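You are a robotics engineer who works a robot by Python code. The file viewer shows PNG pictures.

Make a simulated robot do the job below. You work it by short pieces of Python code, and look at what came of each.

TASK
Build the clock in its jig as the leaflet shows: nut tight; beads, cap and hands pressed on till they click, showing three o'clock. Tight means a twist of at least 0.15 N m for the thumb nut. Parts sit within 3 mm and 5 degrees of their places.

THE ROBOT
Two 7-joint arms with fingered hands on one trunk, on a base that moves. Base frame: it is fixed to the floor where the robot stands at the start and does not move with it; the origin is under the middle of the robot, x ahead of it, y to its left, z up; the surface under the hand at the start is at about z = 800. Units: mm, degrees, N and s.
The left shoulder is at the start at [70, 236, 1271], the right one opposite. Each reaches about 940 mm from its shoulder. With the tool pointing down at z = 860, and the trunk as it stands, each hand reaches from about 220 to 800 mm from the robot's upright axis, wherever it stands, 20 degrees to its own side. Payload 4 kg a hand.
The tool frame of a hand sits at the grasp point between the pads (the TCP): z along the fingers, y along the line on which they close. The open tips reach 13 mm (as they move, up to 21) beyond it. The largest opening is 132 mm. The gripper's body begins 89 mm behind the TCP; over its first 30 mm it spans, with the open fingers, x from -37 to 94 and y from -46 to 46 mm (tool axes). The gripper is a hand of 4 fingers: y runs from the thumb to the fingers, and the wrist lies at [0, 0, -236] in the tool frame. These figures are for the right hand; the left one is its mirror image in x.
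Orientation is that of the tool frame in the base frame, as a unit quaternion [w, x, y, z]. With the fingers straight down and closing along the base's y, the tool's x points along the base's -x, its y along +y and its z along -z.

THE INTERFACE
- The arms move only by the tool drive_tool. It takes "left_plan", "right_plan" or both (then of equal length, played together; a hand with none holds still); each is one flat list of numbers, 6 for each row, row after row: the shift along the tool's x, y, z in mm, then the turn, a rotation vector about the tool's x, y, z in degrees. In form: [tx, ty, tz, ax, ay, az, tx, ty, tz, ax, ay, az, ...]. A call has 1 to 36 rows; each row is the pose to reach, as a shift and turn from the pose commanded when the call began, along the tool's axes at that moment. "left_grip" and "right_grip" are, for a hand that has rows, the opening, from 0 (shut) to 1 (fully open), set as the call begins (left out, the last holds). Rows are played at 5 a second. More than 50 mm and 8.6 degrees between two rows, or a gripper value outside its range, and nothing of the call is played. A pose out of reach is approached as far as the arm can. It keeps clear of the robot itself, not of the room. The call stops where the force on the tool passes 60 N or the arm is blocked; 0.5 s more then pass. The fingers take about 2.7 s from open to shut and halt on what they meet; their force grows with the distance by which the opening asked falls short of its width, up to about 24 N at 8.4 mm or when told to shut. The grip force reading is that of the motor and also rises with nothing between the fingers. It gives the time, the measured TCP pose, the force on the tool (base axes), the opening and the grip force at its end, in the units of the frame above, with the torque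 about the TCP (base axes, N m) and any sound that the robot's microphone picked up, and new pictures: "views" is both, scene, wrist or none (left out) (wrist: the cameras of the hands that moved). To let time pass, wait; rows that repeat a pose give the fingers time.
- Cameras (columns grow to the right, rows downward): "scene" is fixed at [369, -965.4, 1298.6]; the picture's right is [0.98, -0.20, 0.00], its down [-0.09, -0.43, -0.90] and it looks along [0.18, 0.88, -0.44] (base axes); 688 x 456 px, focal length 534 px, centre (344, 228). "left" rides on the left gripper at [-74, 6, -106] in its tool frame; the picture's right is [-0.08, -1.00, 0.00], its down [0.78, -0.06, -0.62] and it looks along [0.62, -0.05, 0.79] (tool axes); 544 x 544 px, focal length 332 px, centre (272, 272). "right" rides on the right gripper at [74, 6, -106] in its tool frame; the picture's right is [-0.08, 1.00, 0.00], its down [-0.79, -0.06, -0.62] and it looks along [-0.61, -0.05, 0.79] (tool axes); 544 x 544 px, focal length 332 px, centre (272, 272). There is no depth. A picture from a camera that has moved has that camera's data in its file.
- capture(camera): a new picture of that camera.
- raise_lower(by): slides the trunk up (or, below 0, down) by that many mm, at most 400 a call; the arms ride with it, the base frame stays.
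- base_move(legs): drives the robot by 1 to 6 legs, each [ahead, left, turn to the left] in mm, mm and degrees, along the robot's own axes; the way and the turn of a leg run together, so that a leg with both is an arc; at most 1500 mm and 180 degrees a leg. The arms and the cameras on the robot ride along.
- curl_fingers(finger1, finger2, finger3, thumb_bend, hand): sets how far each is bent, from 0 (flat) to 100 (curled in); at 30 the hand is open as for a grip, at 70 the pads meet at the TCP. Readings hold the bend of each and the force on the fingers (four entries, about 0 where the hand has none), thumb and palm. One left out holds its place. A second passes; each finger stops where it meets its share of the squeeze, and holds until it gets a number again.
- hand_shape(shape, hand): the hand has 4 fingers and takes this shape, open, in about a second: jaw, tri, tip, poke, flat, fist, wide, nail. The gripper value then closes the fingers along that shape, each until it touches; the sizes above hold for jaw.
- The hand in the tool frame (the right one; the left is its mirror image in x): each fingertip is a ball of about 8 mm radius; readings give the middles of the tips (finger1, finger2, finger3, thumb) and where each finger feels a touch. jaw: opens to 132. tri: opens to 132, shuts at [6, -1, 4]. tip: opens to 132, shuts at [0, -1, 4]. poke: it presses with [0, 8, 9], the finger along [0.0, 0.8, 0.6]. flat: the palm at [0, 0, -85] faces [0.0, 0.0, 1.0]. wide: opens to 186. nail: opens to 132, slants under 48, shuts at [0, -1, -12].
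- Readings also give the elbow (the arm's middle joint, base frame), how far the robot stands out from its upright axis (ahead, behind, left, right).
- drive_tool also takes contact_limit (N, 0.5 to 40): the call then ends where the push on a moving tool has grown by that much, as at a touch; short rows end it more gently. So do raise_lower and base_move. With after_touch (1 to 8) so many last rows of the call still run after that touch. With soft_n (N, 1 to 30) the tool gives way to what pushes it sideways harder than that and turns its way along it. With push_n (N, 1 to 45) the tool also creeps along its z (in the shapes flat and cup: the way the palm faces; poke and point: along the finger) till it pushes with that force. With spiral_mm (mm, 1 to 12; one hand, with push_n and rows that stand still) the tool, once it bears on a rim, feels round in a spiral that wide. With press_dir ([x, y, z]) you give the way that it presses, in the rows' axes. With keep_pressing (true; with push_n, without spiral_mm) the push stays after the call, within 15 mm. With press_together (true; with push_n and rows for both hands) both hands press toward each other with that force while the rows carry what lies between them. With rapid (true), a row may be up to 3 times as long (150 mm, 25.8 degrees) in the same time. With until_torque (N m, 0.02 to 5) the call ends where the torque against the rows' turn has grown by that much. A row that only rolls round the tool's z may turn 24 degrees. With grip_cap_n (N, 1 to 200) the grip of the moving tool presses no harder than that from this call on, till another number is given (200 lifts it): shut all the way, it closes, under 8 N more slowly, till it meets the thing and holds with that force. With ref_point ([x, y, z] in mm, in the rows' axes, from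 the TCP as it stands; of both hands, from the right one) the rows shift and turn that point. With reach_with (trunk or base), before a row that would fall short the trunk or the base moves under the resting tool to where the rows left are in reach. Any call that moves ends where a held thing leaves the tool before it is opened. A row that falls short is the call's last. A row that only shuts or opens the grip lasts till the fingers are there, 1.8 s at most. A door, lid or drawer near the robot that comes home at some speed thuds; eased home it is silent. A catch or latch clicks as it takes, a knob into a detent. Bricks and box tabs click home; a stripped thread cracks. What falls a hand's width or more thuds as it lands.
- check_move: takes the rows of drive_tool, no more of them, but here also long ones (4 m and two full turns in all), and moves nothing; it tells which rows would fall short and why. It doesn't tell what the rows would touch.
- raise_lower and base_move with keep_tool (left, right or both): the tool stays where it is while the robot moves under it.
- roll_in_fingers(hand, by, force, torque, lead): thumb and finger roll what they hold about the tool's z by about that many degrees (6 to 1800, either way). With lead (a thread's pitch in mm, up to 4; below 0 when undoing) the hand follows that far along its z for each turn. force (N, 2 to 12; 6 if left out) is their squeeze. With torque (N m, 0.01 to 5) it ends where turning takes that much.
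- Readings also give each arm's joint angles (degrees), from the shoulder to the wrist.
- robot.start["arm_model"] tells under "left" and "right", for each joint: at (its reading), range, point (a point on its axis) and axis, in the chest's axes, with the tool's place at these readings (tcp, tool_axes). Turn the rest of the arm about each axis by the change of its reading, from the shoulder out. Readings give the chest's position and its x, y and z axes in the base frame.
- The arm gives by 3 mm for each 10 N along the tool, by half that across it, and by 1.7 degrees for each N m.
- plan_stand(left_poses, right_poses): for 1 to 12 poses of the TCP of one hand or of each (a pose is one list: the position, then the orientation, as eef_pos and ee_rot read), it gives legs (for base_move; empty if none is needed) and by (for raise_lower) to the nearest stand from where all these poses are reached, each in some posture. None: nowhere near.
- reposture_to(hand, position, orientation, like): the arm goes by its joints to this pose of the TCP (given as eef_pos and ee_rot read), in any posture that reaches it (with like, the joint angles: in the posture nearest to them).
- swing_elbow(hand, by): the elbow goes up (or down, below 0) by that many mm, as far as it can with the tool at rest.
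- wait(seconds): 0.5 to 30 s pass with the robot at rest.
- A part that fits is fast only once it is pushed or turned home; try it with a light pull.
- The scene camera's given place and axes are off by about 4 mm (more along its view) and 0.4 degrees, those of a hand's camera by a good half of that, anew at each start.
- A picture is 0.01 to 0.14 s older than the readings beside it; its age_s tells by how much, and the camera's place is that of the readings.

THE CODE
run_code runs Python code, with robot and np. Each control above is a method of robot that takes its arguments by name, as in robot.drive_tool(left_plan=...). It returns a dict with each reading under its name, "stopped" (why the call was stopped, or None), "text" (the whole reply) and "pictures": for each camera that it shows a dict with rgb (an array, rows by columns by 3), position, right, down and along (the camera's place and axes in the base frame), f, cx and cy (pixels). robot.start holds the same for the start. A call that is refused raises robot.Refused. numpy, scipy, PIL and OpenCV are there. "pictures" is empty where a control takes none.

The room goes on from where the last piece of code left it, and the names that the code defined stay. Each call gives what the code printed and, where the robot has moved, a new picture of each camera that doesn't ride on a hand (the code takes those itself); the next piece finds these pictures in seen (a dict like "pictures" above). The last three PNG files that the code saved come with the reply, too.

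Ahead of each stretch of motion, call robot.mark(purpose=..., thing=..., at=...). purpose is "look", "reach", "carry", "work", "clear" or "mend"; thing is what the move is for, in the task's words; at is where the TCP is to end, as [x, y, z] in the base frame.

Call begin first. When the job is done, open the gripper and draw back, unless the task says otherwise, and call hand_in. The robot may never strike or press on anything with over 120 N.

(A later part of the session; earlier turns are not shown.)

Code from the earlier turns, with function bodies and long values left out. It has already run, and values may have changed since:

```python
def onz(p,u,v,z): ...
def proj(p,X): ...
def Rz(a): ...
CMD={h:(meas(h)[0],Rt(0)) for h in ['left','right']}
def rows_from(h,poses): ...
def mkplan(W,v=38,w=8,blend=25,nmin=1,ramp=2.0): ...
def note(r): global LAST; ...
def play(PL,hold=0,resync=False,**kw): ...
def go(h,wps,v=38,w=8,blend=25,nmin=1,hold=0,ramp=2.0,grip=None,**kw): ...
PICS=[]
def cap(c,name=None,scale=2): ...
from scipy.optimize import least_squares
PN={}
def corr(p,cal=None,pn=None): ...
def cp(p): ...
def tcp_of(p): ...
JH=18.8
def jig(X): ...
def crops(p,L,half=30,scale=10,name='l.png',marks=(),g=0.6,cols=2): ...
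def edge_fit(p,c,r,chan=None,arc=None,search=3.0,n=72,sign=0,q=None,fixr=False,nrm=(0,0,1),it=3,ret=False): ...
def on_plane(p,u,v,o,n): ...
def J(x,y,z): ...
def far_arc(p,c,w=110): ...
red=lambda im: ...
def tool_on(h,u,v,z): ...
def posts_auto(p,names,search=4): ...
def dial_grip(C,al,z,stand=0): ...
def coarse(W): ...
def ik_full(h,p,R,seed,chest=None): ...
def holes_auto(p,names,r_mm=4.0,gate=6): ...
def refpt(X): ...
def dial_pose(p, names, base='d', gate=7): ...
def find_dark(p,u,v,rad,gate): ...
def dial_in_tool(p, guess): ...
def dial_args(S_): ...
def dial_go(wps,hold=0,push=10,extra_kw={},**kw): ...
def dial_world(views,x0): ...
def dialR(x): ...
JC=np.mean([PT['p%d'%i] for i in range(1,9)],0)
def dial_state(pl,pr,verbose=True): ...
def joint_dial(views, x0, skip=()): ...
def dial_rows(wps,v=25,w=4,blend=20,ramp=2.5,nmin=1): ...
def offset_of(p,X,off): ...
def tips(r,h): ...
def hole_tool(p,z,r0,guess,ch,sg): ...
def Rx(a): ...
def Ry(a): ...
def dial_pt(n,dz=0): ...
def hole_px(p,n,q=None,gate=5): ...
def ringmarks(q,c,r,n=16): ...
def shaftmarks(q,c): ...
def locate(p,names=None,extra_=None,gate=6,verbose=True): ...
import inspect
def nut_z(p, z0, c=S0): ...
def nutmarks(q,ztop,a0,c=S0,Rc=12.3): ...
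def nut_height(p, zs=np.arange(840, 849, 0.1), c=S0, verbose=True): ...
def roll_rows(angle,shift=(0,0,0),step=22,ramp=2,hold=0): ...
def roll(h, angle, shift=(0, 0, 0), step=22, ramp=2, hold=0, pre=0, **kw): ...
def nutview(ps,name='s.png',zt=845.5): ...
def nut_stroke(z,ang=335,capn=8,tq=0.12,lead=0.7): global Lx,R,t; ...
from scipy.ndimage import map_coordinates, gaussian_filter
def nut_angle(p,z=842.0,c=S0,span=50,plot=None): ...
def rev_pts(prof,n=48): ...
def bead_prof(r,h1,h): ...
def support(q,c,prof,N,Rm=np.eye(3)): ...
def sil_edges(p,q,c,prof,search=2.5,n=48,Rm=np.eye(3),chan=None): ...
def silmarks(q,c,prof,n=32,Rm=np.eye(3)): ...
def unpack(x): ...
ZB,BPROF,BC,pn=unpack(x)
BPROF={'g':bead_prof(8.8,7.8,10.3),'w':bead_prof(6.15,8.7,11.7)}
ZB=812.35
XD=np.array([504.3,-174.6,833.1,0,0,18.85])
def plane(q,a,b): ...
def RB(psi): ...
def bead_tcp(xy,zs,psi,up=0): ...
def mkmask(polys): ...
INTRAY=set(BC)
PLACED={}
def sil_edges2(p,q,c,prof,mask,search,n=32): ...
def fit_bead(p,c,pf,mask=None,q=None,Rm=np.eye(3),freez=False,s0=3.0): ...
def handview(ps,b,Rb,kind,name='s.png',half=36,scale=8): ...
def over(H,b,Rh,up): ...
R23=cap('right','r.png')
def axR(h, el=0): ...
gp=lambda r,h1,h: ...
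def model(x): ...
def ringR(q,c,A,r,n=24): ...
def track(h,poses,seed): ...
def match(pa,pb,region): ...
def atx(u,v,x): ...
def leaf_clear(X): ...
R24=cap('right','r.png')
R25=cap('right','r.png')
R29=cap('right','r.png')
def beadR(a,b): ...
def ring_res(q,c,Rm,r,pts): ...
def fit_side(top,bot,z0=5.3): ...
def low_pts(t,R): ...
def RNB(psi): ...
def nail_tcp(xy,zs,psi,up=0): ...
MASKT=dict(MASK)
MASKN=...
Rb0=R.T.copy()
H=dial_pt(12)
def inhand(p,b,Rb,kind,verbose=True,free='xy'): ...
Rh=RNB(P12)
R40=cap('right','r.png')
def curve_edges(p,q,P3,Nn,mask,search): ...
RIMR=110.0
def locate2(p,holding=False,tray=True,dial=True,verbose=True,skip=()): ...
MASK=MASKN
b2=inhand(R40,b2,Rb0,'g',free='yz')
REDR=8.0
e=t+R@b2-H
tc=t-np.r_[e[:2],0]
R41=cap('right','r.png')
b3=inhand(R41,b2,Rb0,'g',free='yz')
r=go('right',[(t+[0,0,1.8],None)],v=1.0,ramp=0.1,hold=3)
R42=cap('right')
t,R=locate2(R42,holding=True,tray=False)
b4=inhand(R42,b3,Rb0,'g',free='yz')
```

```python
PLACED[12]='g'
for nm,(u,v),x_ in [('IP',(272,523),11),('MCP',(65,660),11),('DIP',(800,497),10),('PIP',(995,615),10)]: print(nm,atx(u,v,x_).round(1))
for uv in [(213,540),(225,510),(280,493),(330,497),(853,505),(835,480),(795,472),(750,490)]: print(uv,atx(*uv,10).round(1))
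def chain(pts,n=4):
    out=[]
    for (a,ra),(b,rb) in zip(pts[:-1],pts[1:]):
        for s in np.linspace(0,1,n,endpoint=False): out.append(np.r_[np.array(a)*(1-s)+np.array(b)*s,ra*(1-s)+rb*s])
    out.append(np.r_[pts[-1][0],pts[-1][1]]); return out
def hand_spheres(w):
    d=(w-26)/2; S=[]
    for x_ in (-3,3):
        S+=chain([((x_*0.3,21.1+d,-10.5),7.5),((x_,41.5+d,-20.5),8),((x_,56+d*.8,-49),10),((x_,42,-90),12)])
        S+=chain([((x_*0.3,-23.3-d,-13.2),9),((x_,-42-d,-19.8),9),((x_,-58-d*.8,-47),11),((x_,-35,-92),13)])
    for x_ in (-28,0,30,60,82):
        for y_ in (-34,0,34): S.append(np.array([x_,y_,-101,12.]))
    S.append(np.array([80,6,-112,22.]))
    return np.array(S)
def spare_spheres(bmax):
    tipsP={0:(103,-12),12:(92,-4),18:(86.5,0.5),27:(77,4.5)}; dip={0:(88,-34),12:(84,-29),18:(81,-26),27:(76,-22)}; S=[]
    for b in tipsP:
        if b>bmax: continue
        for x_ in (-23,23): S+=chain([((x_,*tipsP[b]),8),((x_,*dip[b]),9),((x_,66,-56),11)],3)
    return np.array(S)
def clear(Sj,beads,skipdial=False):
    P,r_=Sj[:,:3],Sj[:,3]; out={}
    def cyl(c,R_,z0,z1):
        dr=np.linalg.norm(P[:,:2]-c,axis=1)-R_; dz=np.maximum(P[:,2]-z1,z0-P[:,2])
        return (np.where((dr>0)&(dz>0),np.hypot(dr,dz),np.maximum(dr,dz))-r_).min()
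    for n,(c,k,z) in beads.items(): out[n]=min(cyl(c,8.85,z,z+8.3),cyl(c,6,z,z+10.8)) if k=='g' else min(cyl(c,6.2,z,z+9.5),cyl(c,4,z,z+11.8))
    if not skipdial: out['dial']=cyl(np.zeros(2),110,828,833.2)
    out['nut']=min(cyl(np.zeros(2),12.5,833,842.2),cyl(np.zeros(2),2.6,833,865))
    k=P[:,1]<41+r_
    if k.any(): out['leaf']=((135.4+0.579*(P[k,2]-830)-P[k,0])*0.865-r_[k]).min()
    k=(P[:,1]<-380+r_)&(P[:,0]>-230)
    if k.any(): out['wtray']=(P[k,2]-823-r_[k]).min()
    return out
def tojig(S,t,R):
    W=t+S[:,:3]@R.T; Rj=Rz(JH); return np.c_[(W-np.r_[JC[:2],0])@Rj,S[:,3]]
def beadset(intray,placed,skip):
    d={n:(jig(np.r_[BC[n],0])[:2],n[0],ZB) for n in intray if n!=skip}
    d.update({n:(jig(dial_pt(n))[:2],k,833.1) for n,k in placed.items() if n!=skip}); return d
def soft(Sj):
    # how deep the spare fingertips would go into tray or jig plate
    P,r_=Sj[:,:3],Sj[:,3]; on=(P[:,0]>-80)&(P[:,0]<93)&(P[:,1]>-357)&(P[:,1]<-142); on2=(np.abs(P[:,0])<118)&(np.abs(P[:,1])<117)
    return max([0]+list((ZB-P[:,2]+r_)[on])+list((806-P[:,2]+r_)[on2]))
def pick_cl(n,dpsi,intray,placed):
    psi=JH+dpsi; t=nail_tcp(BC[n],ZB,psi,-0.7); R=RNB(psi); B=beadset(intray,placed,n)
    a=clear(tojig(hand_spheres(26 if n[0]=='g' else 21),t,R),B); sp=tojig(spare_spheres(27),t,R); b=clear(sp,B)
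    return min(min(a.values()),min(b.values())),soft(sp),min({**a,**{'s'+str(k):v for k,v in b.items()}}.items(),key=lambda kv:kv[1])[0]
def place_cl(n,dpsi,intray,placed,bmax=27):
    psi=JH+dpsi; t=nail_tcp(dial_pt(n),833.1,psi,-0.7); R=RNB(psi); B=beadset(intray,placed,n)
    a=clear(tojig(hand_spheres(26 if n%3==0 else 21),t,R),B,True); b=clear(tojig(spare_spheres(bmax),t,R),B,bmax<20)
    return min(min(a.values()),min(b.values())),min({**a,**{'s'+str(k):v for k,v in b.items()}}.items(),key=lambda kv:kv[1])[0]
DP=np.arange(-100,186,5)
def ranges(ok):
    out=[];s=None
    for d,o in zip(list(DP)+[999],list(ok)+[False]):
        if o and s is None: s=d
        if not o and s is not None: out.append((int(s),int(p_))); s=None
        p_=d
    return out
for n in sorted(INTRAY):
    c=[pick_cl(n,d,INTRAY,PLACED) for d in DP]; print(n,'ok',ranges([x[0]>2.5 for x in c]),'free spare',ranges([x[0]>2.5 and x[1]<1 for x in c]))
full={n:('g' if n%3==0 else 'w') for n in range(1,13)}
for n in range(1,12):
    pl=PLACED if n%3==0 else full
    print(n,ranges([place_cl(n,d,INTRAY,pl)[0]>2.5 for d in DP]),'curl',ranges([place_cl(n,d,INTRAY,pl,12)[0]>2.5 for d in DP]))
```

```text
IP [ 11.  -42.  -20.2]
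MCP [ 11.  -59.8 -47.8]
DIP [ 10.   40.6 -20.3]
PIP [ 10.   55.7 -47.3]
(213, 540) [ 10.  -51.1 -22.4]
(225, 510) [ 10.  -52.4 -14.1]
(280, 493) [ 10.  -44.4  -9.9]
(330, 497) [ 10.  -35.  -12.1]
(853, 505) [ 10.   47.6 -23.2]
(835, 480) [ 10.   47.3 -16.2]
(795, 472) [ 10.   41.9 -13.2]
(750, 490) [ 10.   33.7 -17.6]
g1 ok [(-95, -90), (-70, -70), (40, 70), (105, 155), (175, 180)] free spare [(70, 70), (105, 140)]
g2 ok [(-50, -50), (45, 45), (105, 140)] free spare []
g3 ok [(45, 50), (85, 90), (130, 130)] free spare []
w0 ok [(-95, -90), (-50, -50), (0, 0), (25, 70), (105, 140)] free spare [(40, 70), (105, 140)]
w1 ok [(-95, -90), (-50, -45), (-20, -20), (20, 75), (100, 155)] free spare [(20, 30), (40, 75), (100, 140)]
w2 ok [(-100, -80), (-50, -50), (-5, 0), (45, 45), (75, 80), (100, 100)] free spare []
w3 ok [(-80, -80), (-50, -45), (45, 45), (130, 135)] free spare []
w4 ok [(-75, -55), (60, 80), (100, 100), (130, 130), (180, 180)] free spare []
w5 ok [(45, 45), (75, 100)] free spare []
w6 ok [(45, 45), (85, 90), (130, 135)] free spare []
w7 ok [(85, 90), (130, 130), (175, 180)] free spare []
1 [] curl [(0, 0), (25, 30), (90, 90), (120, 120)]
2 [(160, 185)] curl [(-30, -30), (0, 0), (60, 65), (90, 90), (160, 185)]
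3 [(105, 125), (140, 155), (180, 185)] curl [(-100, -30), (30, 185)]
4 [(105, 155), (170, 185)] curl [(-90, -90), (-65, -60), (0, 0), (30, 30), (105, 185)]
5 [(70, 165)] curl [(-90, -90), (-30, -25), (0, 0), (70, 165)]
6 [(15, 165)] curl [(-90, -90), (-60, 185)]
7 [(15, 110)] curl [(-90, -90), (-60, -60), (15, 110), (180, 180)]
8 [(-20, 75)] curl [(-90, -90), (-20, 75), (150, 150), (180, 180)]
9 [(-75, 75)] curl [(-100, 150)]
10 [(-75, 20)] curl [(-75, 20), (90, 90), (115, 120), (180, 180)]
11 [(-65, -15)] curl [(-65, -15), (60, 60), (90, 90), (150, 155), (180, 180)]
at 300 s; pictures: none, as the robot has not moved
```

```python
allb=set(BC)-{'g0'}; DPs=np.arange(-40,171,5)
def tab(kind,n,d,bmax=27):
    psi=JH+d; R=RNB(psi)
    if kind=='pick': t=nail_tcp(BC[n],ZB,psi,-0.7); w=26 if n[0]=='g' else 21
    else: t=nail_tcp(dial_pt(n),833.1,psi,-0.7); w=26 if n%3==0 else 21
    B=beadset(allb,full,n); sp=tojig(spare_spheres(bmax),t,R)
    a=clear(tojig(hand_spheres(w),t,R),B,kind=='place'); b=clear(sp,B,bmax<20)
    D={k:min(a.get(k,99),b.get(k,99)) for k in {*a,*b}}
    return {k:v for k,v in D.items() if v<6},soft(sp)
TP={(n,d):tab('pick',n,d) for n in allb for d in DPs}
TL={(n,d,c):tab('place',n,d,12 if c else 27) for n in range(1,12) for d in DPs for c in (0,1)}
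def pen(D,present):
    m=min([6]+[v for k,v in D.items() if k in present or k in('dial','nut','leaf','wtray')])
    return 1e3 if m<2.5 else (6-m)*2.5
def rows_(dist,rot): return max(dist/24,rot/7)+0.03*rot
def search(rem,holes,placed,pos,d0,width=300):
    beam=[(0,frozenset(rem),frozenset(holes),tuple(pos),d0,[])]
    while beam[0][1]:
        nxt={}
        for c0,rem_,hol,pos_,dd,path in beam:
            gold=any(n[0]=='g' for n in rem_); present=set(rem_)|set(placed)|(set(holes)-hol)
            PL_={h:[(pen(TL[h,d,c][0],present)+7*c,d,c) for d in DPs for c in (0,1)] for h in hol if (h%3==0)==gold}
            PL_={h:[x for x in v if x[0]<100] for h,v in PL_.items()}
            for n in rem_:
                if (n[0]=='g')!=gold: continue
                dist=np.linalg.norm(BC[n]-pos_); P_=[(pen(TP[n,d][0],present)+(3 if TP[n,d][1]>1 else 0)+rows_(dist,abs(d-dd)),d) for d in DPs]
                P_=sorted(x for x in P_ if x[0]<100)[:8]
                for h,opts in PL_.items():
                    dist2=np.linalg.norm(BC[n]-dial_pt(h)[:2])
                    cand=sorted((c1+c2+rows_(dist2,abs(d2-d1)),d1,d2,cu) for c1,d1 in P_ for c2,d2,cu in opts)[:1]
                    for cc,d1,d2,cu in cand:
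                        key=(rem_-{n},hol-{h},d2//20); it=(c0+cc,rem_-{n},hol-{h},tuple(dial_pt(h)[:2]),d2,path+[(n,int(d1),h,int(d2),cu)])
                        if key not in nxt or nxt[key][0]>it[0]: nxt[key]=it
        # rank with a rough cost to go
        hh=lambda it:it[0]+sum(np.linalg.norm(BC[n]-JC[:2])/12 for n in it[1])+sum({1:16,2:10,11:12,10:10}.get(h,0)+(jig(dial_pt(h))[1]+92)/12 for h in it[2])
        beam=sorted(nxt.values(),key=hh)[:width]
    return beam
import time; t0=time.time(); bm=search(allb,range(1,12),[12],dial_pt(12)[:2],-18,60); print(time.time()-t0)
for b in bm[:3]: print(round(b[0]),b[5])
```

```text
21.236104249954224
274 [('g3', 45, 9, 45, 0), ('g2', 115, 3, 115, 0), ('g1', 115, 6, 115, 0), ('w1', 130, 2, 150, 0), ('w5', 85, 11, -20, 0), ('w6', 0, 10, 0, 0), ('w7', 75, 1, 90, 1), ('w0', 90, 7, 90, 0), ('w3', 90, 5, 90, 0), ('w2', 90, 4, 110, 0), ('w4', 90, 8, 70, 0)]
275 [('g3', 45, 9, 45, 0), ('g2', 115, 3, 115, 0), ('g1', 115, 6, 115, 0), ('w0', 115, 2, 150, 0), ('w5', 80, 11, -20, 0), ('w6', 0, 10, 0, 0), ('w7', 75, 1, 90, 1), ('w3', 70, 8, 70, 0), ('w1', 85, 4, 110, 0), ('w4', 110, 5, 110, 0), ('w2', 100, 7, 100, 0)]
at 300 s; pictures: none, as the robot has not moved
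```

```python
def path_clear(PL,w,bmax,skip=(),ends=(2,2)):
    B={k:v for k,v in beadset(INTRAY,PLACED,None).items() if k not in skip}; S=np.vstack([hand_spheres(w),spare_spheres(bmax)]); worst=(99,None,None)
    P=PL['right']
    for i in range(ends[0],len(P)-ends[1]):
        for s in (0,0.5):
            p_=P[i][0]*(1-s)+P[i+1][0]*s; c=clear(tojig(S,p_,P[i][1]),B); k=min(c,key=c.get)
            if c[k]<worst[0]: worst=(round(float(c[k]),1),k,i)
    return worst
def arc(p1,R1,z0,z1,hts,w,bmax,skip,v,wr,up0=12,ramp=2.5):
    # rise straight, travel, sink straight
    p0,R0=CMD['right']; best=None
    for h_ in hts:
        a=np.r_[p0[:2],max(z0+up0+8,830+h_)]; b=np.r_[p1[:2],max(p1[2]+10,830+h_-z1)]
        PL=mkplan({'right':[(a,None),(b,R1),(p1,R1)]},v=v,w=wr,blend=14,ramp=ramp); c=path_clear(PL,w,bmax,skip)
        if best is None or c[0]>best[1][0]+0.5: best=(PL,c,h_)
        if c[0]>=4: break
    print('arc: height',best[2],'clear',best[1],'rows',len(best[0]['right']))
    if best[1][0]<2: raise RuntimeError('path too tight')
    ck=robot.check_move(right_plan=rows_from('right',best[0]['right']))['text']
    if not ck.startswith('every row'): raise RuntimeError(ck)
    return best[0]
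KN={'g':'gold bead','w':'white bead'}; ST={}
def b_reach(n,d,wopen=None):
    psi=JH+d; k=n[0]; w=wopen or (26 if k=='g' else 21); p1=nail_tcp(BC[n],ZB,psi,16)
    PL=arc(p1,RNB(psi),CMD['right'][0][2],14,(22,30,40,50),26,0,{n,ST.get('hole')},30,8)
    PL['right']=[CMD['right']]+PL['right']
    robot.mark(purpose='reach',thing=KN[k],at=list(map(float,nail_tcp(BC[n],ZB,psi))))
    r=play(PL,right_grip=w/132); ST.update(n=n,psi=psi)
    p=cap('right','r.png'); t,R=locate2(p,dial=False); c,e,m=fit_bead(p,[*BC[n],ZB],BPROF[k],MASK[False]); print('bead fit',(c[:2]-BC[n]).round(2),e,m)
    if m>20 and np.linalg.norm(c[:2]-BC[n])<2.5: BC[n]=c[:2]
    CMD['right']=(t,RNB(psi)); print('offset',(p1-t).round(1),'w',r['right_grip_width'])
def b_grip(pre=0.7,capn=5):
    n,psi=ST['n'],ST['psi']; k=n[0]; g=lambda up:nail_tcp(BC[n],ZB,psi,up)
    r=go('right',[(g(9),None),(g(-2.0),None)],v=4,blend=4,contact_limit=3,grip=(26 if k=='g' else 21)/132)
    p=cap('right'); t,R=locate2(p,dial=False); e=g(0)-t; print('offset',e.round(2),r['right_finger forces']); CMD['right']=(t,RNB(psi))
    if np.linalg.norm(e[:2])>2.0 or not -0.9<e[2]<2.2: raise RuntimeError('not on the tray')
    r=go('right',[(np.r_[g(0)[:2],min(t[2],g(-0.6)[2])-pre],None)],v=3,ramp=0.1,hold=2,grip=0.0,grip_cap_n=capn); tips(r,'right')
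    p=cap('right','r.png'); t,R=locate2(p,dial=False,holding=True,skip=[n]); b=R.T@(np.r_[BC[n],ZB]-t); ST['Rb']=R.T.copy(); ST['b']=inhand(p,b,ST['Rb'],k); ST['p0']=p
    print('expected',b.round(2)); handview([p],ST['b'],ST['Rb'],k)
    if r['right_grasp_force']<3 or abs(r['right_grip_width']-(13.3 if k=='g' else 8))>3: raise RuntimeError('grip looks wrong')
def b_carry(h,d,curl=False):
    n=ST['n']; k=n[0]; psi=JH+d; Rh=RNB(psi); H=dial_pt(h); b=ST['b']+[0,0,0.5]; INTRAY.discard(n); ST.update(hole=h,Rh=Rh)
    p0=CMD['right'][0]; up=10.5 if not curl else 16
    PL=arc(over(H,b,Rh,up),Rh,p0[2],0,(26,34,42,52),13,27,set(),24,7,ramp=3.5)
    robot.mark(purpose='carry',thing=KN[k],at=list(map(float,over(H,b,Rh,0))))
    r=play(PL); tips(r,'right')
    if r['stopped']: raise RuntimeError('stopped')
    if curl: r=note(robot.curl_fingers(finger1=0,finger3=0,hand='right')); tips(r,'right')
    b_look()
def b_look():
    k=ST['n'][0]; p=cap('right','r.png'); t,R=locate2(p,holding=True,tray=False,skip=[ST['hole']]); ST['b']=inhand(p,ST['b'],ST['Rb'],k,free='yz'); ST['e']=t+R@ST['b']-dial_pt(ST['hole']); ST['t']=t
    print('bead - hole',ST['e'].round(2)); handview([ST['p0'],p],ST['b'],ST['Rb'],k)
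    return p
def b_insert(lim=2.5):
    e,t=ST['e'],ST['t']; CMD['right']=(t,ST['Rh']); tc=t-np.r_[e[:2],0]
    if np.linalg.norm(e[:2])>4.5 or e[2]<6.3: raise RuntimeError('hover is off')
    r=go('right',[(tc+[0,0,min(-0.3,7.5-e[2])],None),(tc+[0,0,-e[2]-0.9],None)],v=1.6,blend=0.8,ramp=1,contact_limit=lim,hold=1); tips(r,'right')
    b_look(); ST['snap']='snap' in r['text']; return ST['snap']
def b_pull():
    t=ST['t']; CMD['right']=(t,ST['Rh']); k=ST['n'][0]
    robot.mark(purpose='work',thing=KN[k],at=list(map(float,t+[0,0,1.5])))
    r=go('right',[(t+[0,0,1.5],None)],v=1.5,ramp=0.1,hold=2); tips(r,'right'); z0=t[2]
    b_look(); print('hand rose',round(ST['t'][2]-z0,2)); CMD['right']=(ST['t'],ST['Rh'])
    if abs(ST['e'][2])>0.9: raise RuntimeError('bead came up')
    PLACED[ST['hole']]=k
CMD['right']=(t,Rh); ST['hole']=12
b_reach('g3',45)
```

```text
arc: height 22 clear (17.3, 'dial', 5) rows 12
t 304.1 stopped: None {}
  right pos [ 632.4 -368.   826.9] dcmd [-0.2 -1.5  0.6] yaw 63.8 z [-0.067  0.031 -0.997] F [-0.6, 0.1, 0.5] M [0.01, 0.01, -0.03] w 26.6 g 0.0
   ["right joints allow a turn about the tool's z of: [220.0, -160.0]"]
pic 124 right
locate 124 [-2.26  0.64 -0.93 -0.05  0.69  0.04  0.    0.  ] {'w4': 0.57, 'g3': 0.42, 'w6': 0.68, 'w3': 0.33} {} {}
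bead fit [-0.27  0.01] 0.2 46
offset [-1.   0.2 -0.8] w 26.6
at 304 s; pictures: scene, r.png
```

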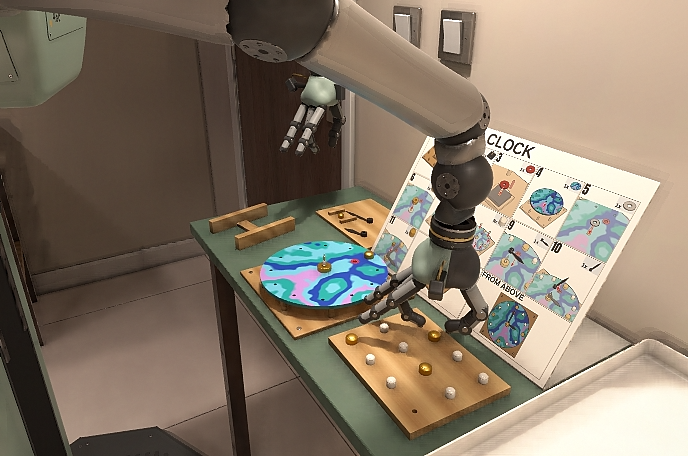

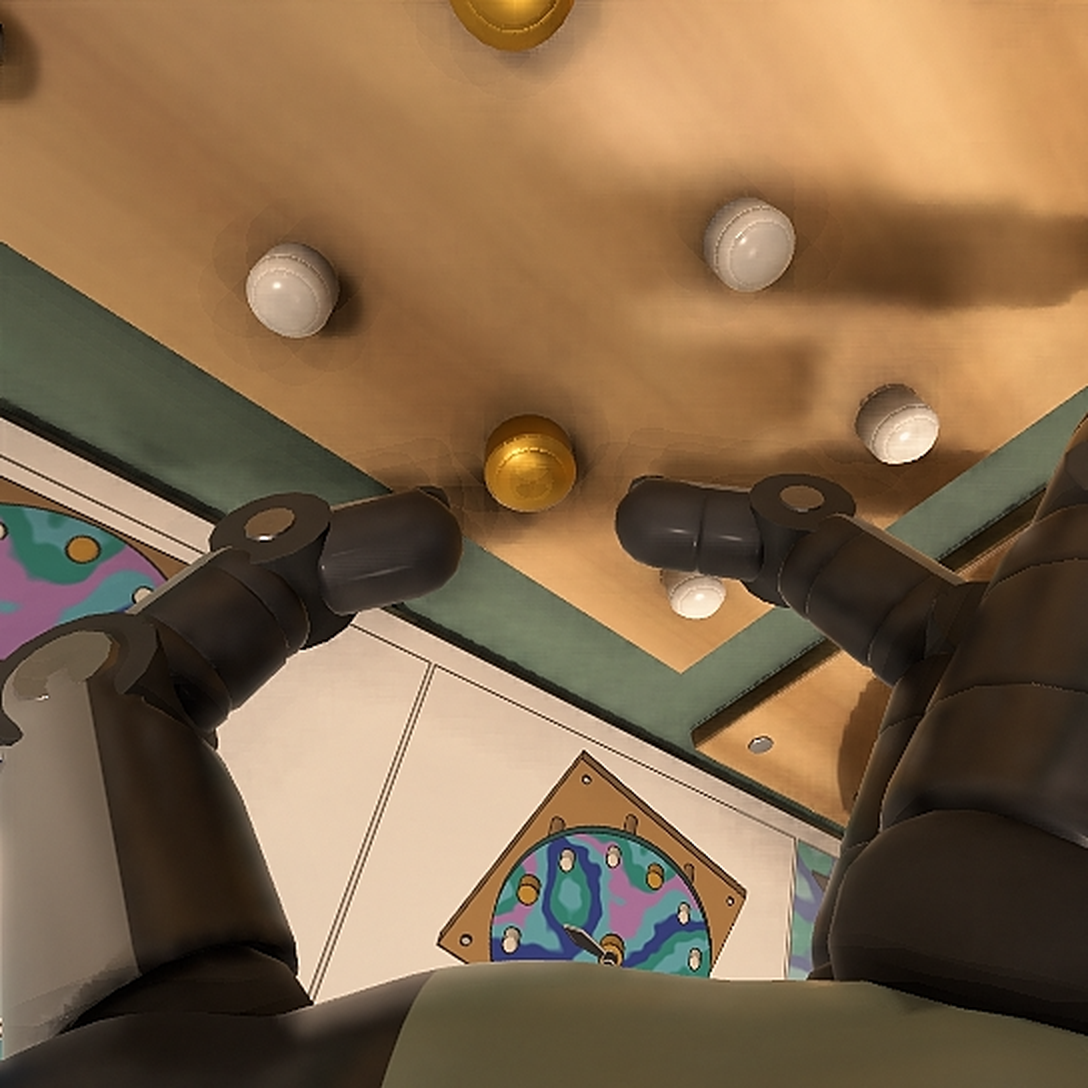

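```python
BPROF['w']=bead_prof(6.02,8.9,11.8)
src=inspect.getsource(locate2)
src=src.replace("""a=[(support(qq,c,pf,N)[0]-s)/1.0 for n,c,pf,N,s in E]""","""a=[shrink(support(qq,c,pf,N)[0]-s,N,0.9 if isinstance(n,str) else 0.3) for n,c,pf,N,s in E]""")
def shrink(e,N,sig):
    # keep the outline's shape error lightly weighted; its mean shift counts as one point with sigma sig (px)
    A_=np.c_[N,np.ones(len(N))]; co=np.linalg.solve(A_.T@A_+np.diag([.5,.5,2]),A_.T@np.clip(e,-4,4))
    return np.r_[co[:2]/sig,(e-A_@co)/4]
src=src.replace("round(float(np.median(np.abs(r_))),2) for e,r_ in zip(E,a)","round(float(np.linalg.norm(r_[:2])),1) for e,r_ in zip(E,a)")
exec(src)
p=PICS[-1]; t,R=locate2(p,dial=False); c,e,m=fit_bead(p,[*BC['g3'],ZB],BPROF['g'],MASK[False]); print(t,(c[:2]-BC['g3']).round(2),e,m); BC['g3']=c[:2]; CMD['right']=(t,RNB(ST['psi']))
b_grip(pre=1.0)
```

```text
locate 124 [-0.65  0.66 -0.74 -0.01  0.   -0.02  0.    0.  ] {'w4': 1.1, 'g3': 0.1, 'w6': 0.5, 'w3': 0.5} {} {}
[ 633.51804775 -366.64813186  826.89689887] [ 0.01 -0.04] 0.2 46
t 306.0 stopped: None {}
  right pos [ 632.6 -368.2  810.3] dcmd [ 0.3 -1.6  2. ] yaw 63.8 z [-0.065  0.033 -0.997] F [0.9, 0.7, 2.8] M [-0.04, -0.06, 0.01] w 26.5 g 0.1
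   ["right joints allow a turn about the tool's z of: [230.0, -160.0]"]
pic 125 right
locate 125 [-0.25  0.69 -0.24 -0.01  0.01 -0.02  0.    0.  ] {'w4': 1.4, 'g3': 0.2, 'w6': 0.5, 'w3': 0.6, 'w7': 0.1} {} {}
offset [-0.73  0.59 -0.17] [0.2, 0.1, 0.0, 0.1, 2.3, 0.0]
t 307.1 stopped: None {}
  right pos [ 633.1 -368.2  808.6] dcmd [ 0.8 -1.6 -0.1] yaw 63.8 z [-0.064  0.031 -0.997] F [0.6, 0.5, 3.7] M [0.0, -0.06, 0.02] w 16.6 g 4.4
   ["right joints allow a turn about the tool's z of: [230.0, -160.0]"]
  tips [[23.8, 98.9, -8.6], [-0.2, 14.2, -11.8], [-22.7, 99.4, -9.8], [-0.1, -18.4, -14.3]] forces [0.0, 1.7, 0.0, 0.1, 5.2, 0.0] touch [None, [-0.1, 7.2, -11.3], None, [-0.2, -16.4, -7.1]] mean [1.59, -0.77, 5.21]
pic 126 right
locate 126 [-0.57  0.72 -0.05 -0.01 -0.   -0.03  0.    0.  ] {'w6': 0.5, 'w3': 0.1, 'w7': 0.3} {} {}
inhand 126 [-0.24 -2.42 -3.42] res 0.15 55 grow 0.25
expected [-0.17 -2.24 -3.41]
Traceback (most recent call last):
  File "code144", line 11, in <module>
    b_grip(pre=1.0)
    ~~~~~~^^^^^^^^^
  File "code143", line 40, in b_grip
    if r['right_grasp_force']<3 or abs(r['right_grip_width']-(13.3 if k=='g' else 8))>3: raise RuntimeError('grip looks wrong')
                                                                                         ^^^^^^^^^^^^^^^^^^^^^^^^^^^^^^^^^^^^^^
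RuntimeError: grip looks wrong
at 307 s; pictures: scene, r.png, t.png, s.png
```

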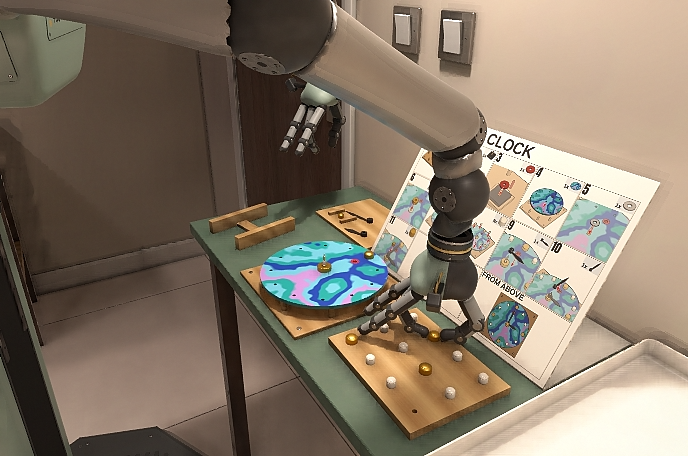

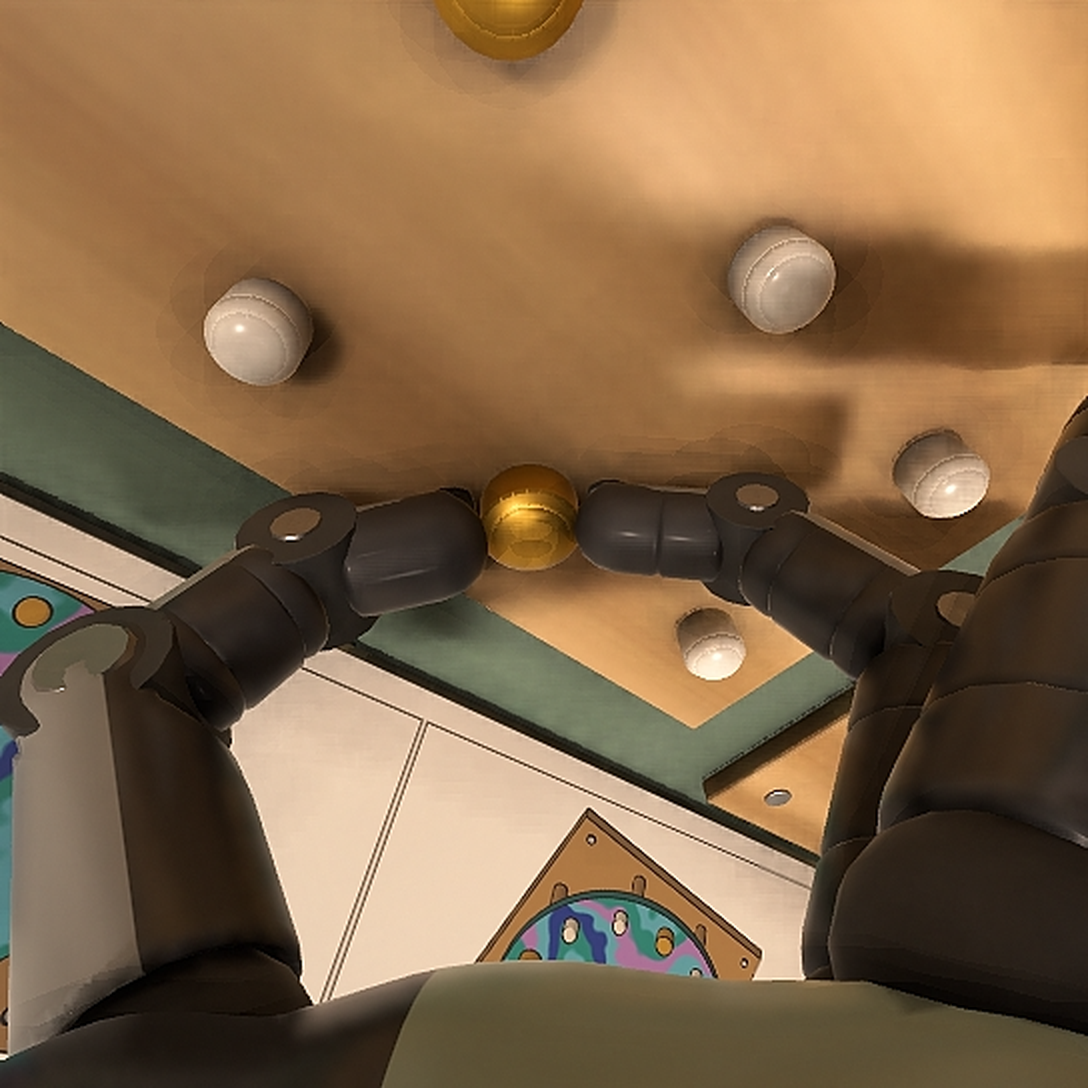

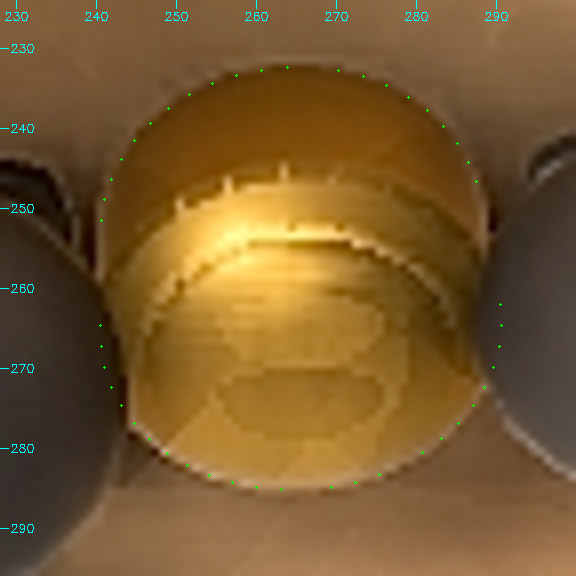

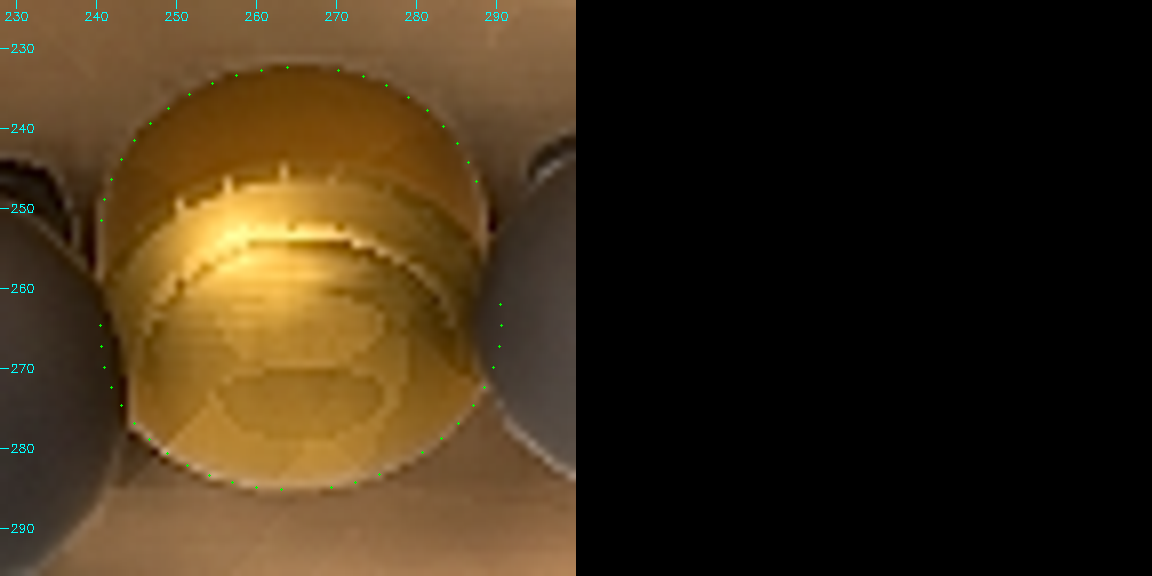

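```python
exec(inspect.getsource(b_grip).replace("ramp=0.1,hold=2,grip=0.0","ramp=0.1,hold=4,grip=0.0"))
p=cap('right','r.png'); t,R=locate2(p,dial=False,holding=True,skip=['g3']); b=R.T@(np.r_[BC['g3'],ZB]-t); ST['b']=inhand(p,b,ST['Rb'],'g'); handview([ST['p0'],p],ST['b'],ST['Rb'],'g'); ST['p0']=p
```

```text
pic 127 right
locate 127 [-0.55  0.71 -0.07 -0.01 -0.   -0.03  0.    0.  ] {'w6': 0.5, 'w3': 0.1, 'w7': 0.2} {} {}
inhand 127 [-0.26 -2.42 -3.41] res 0.15 55 grow 0.25
at 307 s; pictures: r.png, t.png, s.png
```

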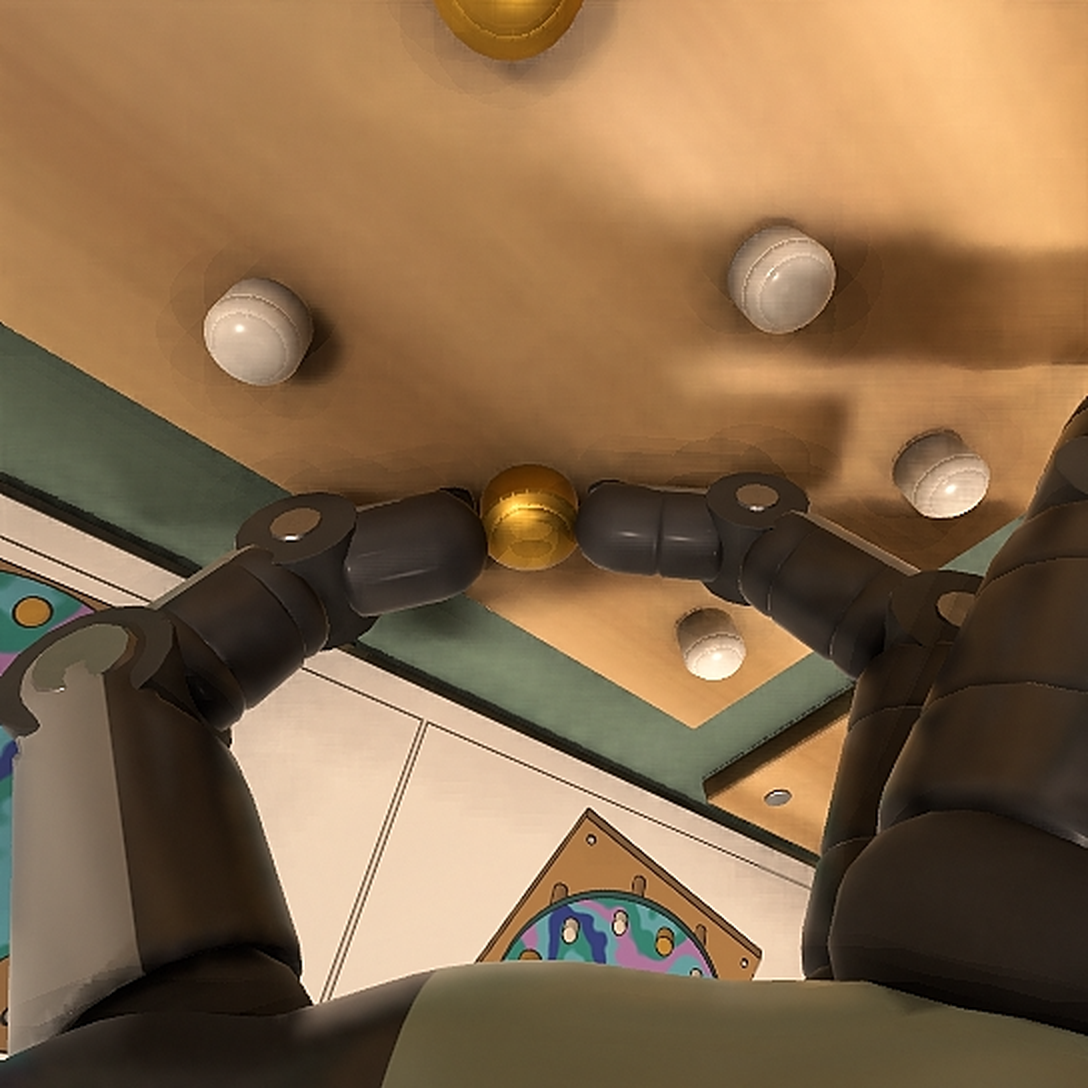

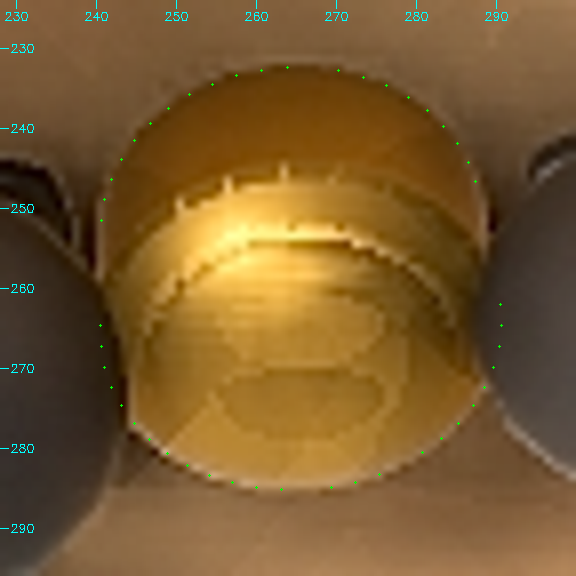

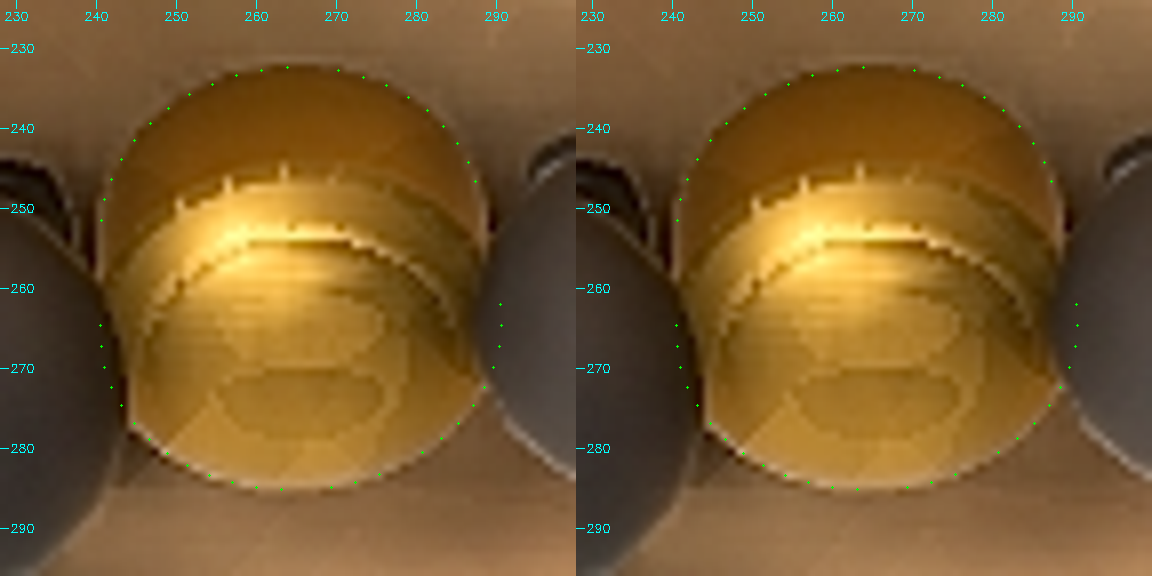

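```python
r=play({'right':[CMD['right']]*3}); tips(r,'right')
p=cap('right'); t,R=locate2(p,dial=False,holding=True,skip=['g3']); b=R.T@(np.r_[BC['g3'],ZB]-t); ST['b']=inhand(p,b,ST['Rb'],'g'); ST['p0']=p
if r['right_finger forces'][1]>3: b_carry(9,45)
```

```text
t 308.1 stopped: None {}
  right pos [ 630.8 -366.8  809.3] dcmd [-1.5 -0.2  0.6] yaw 63.9 z [-0.069  0.035 -0.997] F [0.6, -0.5, 5.8] M [0.13, 0.16, -0.01] w 13.5 g 5.1
   ["right joints allow a turn about the tool's z of: [230.0, -160.0]"]
  tips [[23.2, 90.8, -2.6], [-0.3, 12.6, -10.9], [-23.6, 88.7, -1.6], [-0.5, -18.2, -13.8]] forces [0.7, 3.6, 2.3, 0.0, 6.7, 0.0] touch [[22.8, 90.8, 3.9], [0.2, 7.3, -9.7], [-21.0, 87.0, 3.7], [0.3, -14.1, -9.1]] mean [0.77, -0.27, 4.57]
pic 128 right
locate 128 [ 0.99  0.62  0.04 -0.    0.01 -0.01  0.    0.  ] {'w6': 0.2, 'w3': 0.3, 'w7': 0.4} {} {}
inhand 128 [-0.34 -2.59 -2.92] res 0.09 55 grow 0.31
arc: height 52 clear (11.5, 'nut', 10) rows 22
t 313.7 stopped: None {}
  right pos [469.6 -87.  838. ] dcmd [-2.3 -0.4 -3.4] yaw 63.8 z [-0.075  0.029 -0.997] F [0.2, -0.5, 0.2] M [0.04, 0.01, 0.05] w 11.1 g 5.2
   ["right joints allow a turn about the tool's z of: [160.0, -210.0]"]
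  tips [[22.2, 86.4, -0.6], [0.8, 12.7, -10.5], [-23.1, 82.4, 1.0], [-0.1, -16.0, -13.0]] forces [0.0, 3.4, 0.1, 0.0, 3.3, 0.0] touch [None, [0.7, 7.6, -3.9], None, [0.0, -9.6, -5.0]] mean None
pic 129 right
locate 129 [ 0.15  1.98  0.02 -0.02  0.01 -0.01 -0.01  0.  ] {} {} {'rim': (13, 0.2)}
inhand 129 [-0.34 -2.76 -0.89] res 0.32 26 grow -0.06
bead - hole [-0.36 -0.5   5.66]
at 314 s; pictures: scene, r.png, t.png, s.png
```

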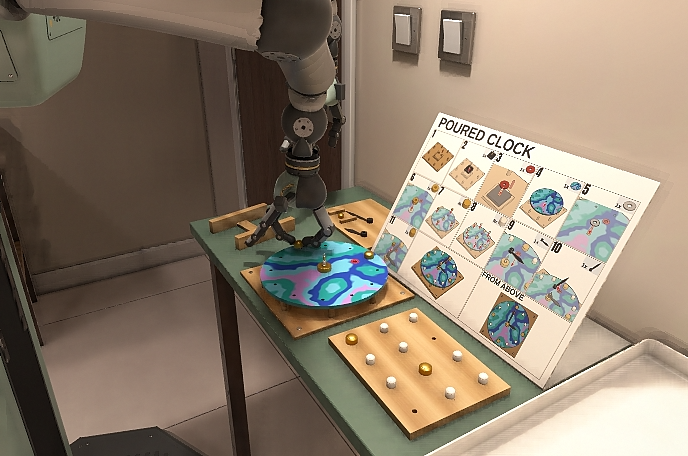

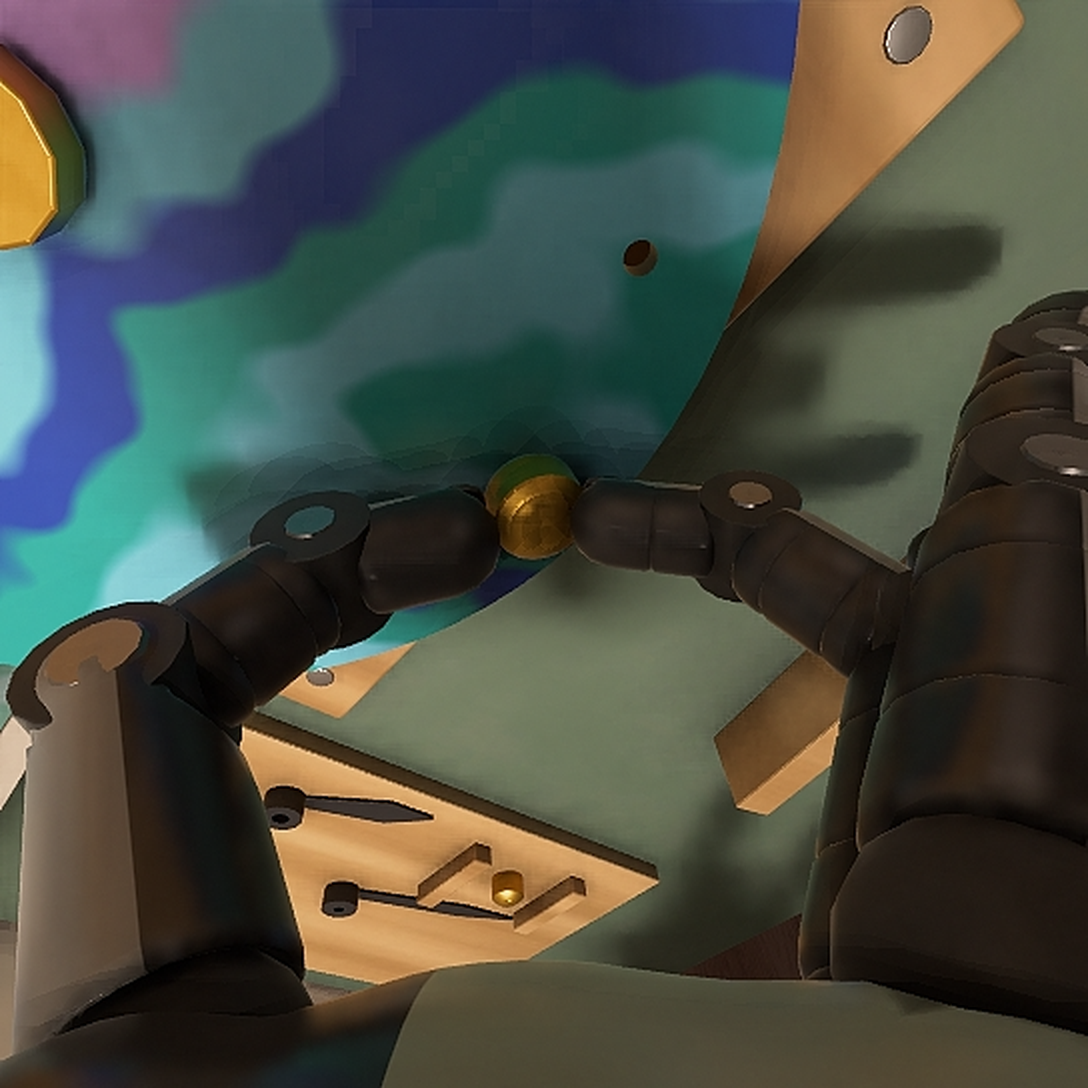

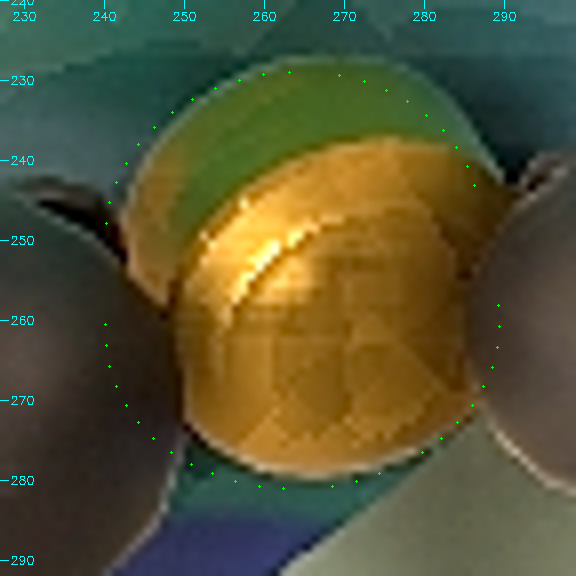

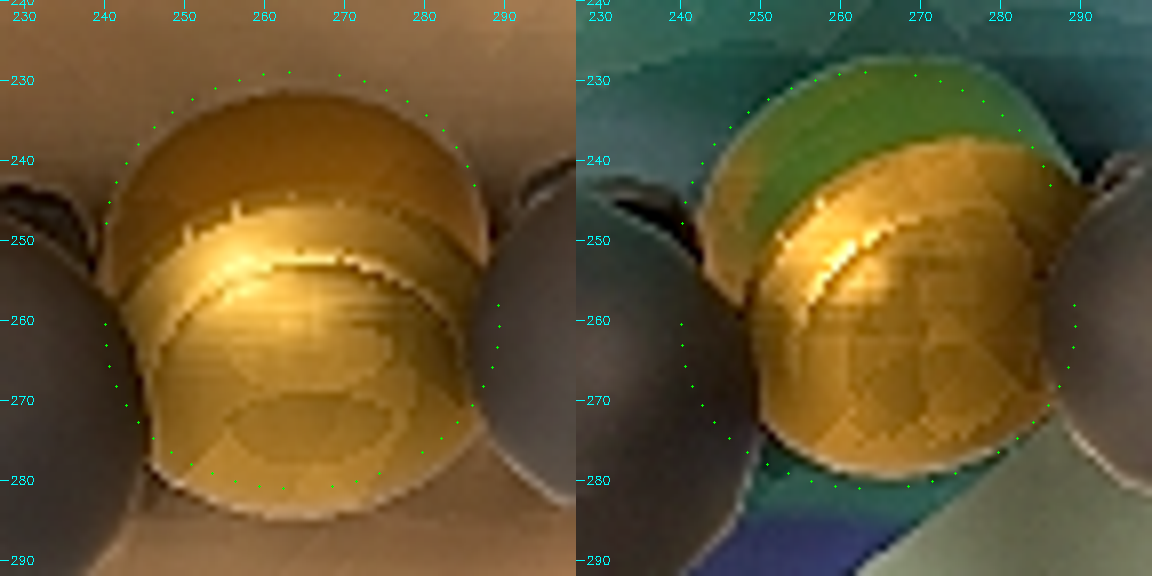

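```python
R43=PICS[-1]; crops(R43,[(266,254)],32,16,'s.png',cols=1,g=0.6)
q=cp(R43); print(hole_px(R43,8,q), proj(q,dial_pt(8)), proj(q,dial_pt(9)))
crops(R43,[(320,129),(262,230)],14,20,'l.png',cols=2,g=0.6)
```

```text
(array([318.45617872, 126.69137298]), np.float64(1.878884358789345)) [325.04039553 125.55784152] [262.72271094 242.65156417]
at 314 s; pictures: s.png, l.png
```

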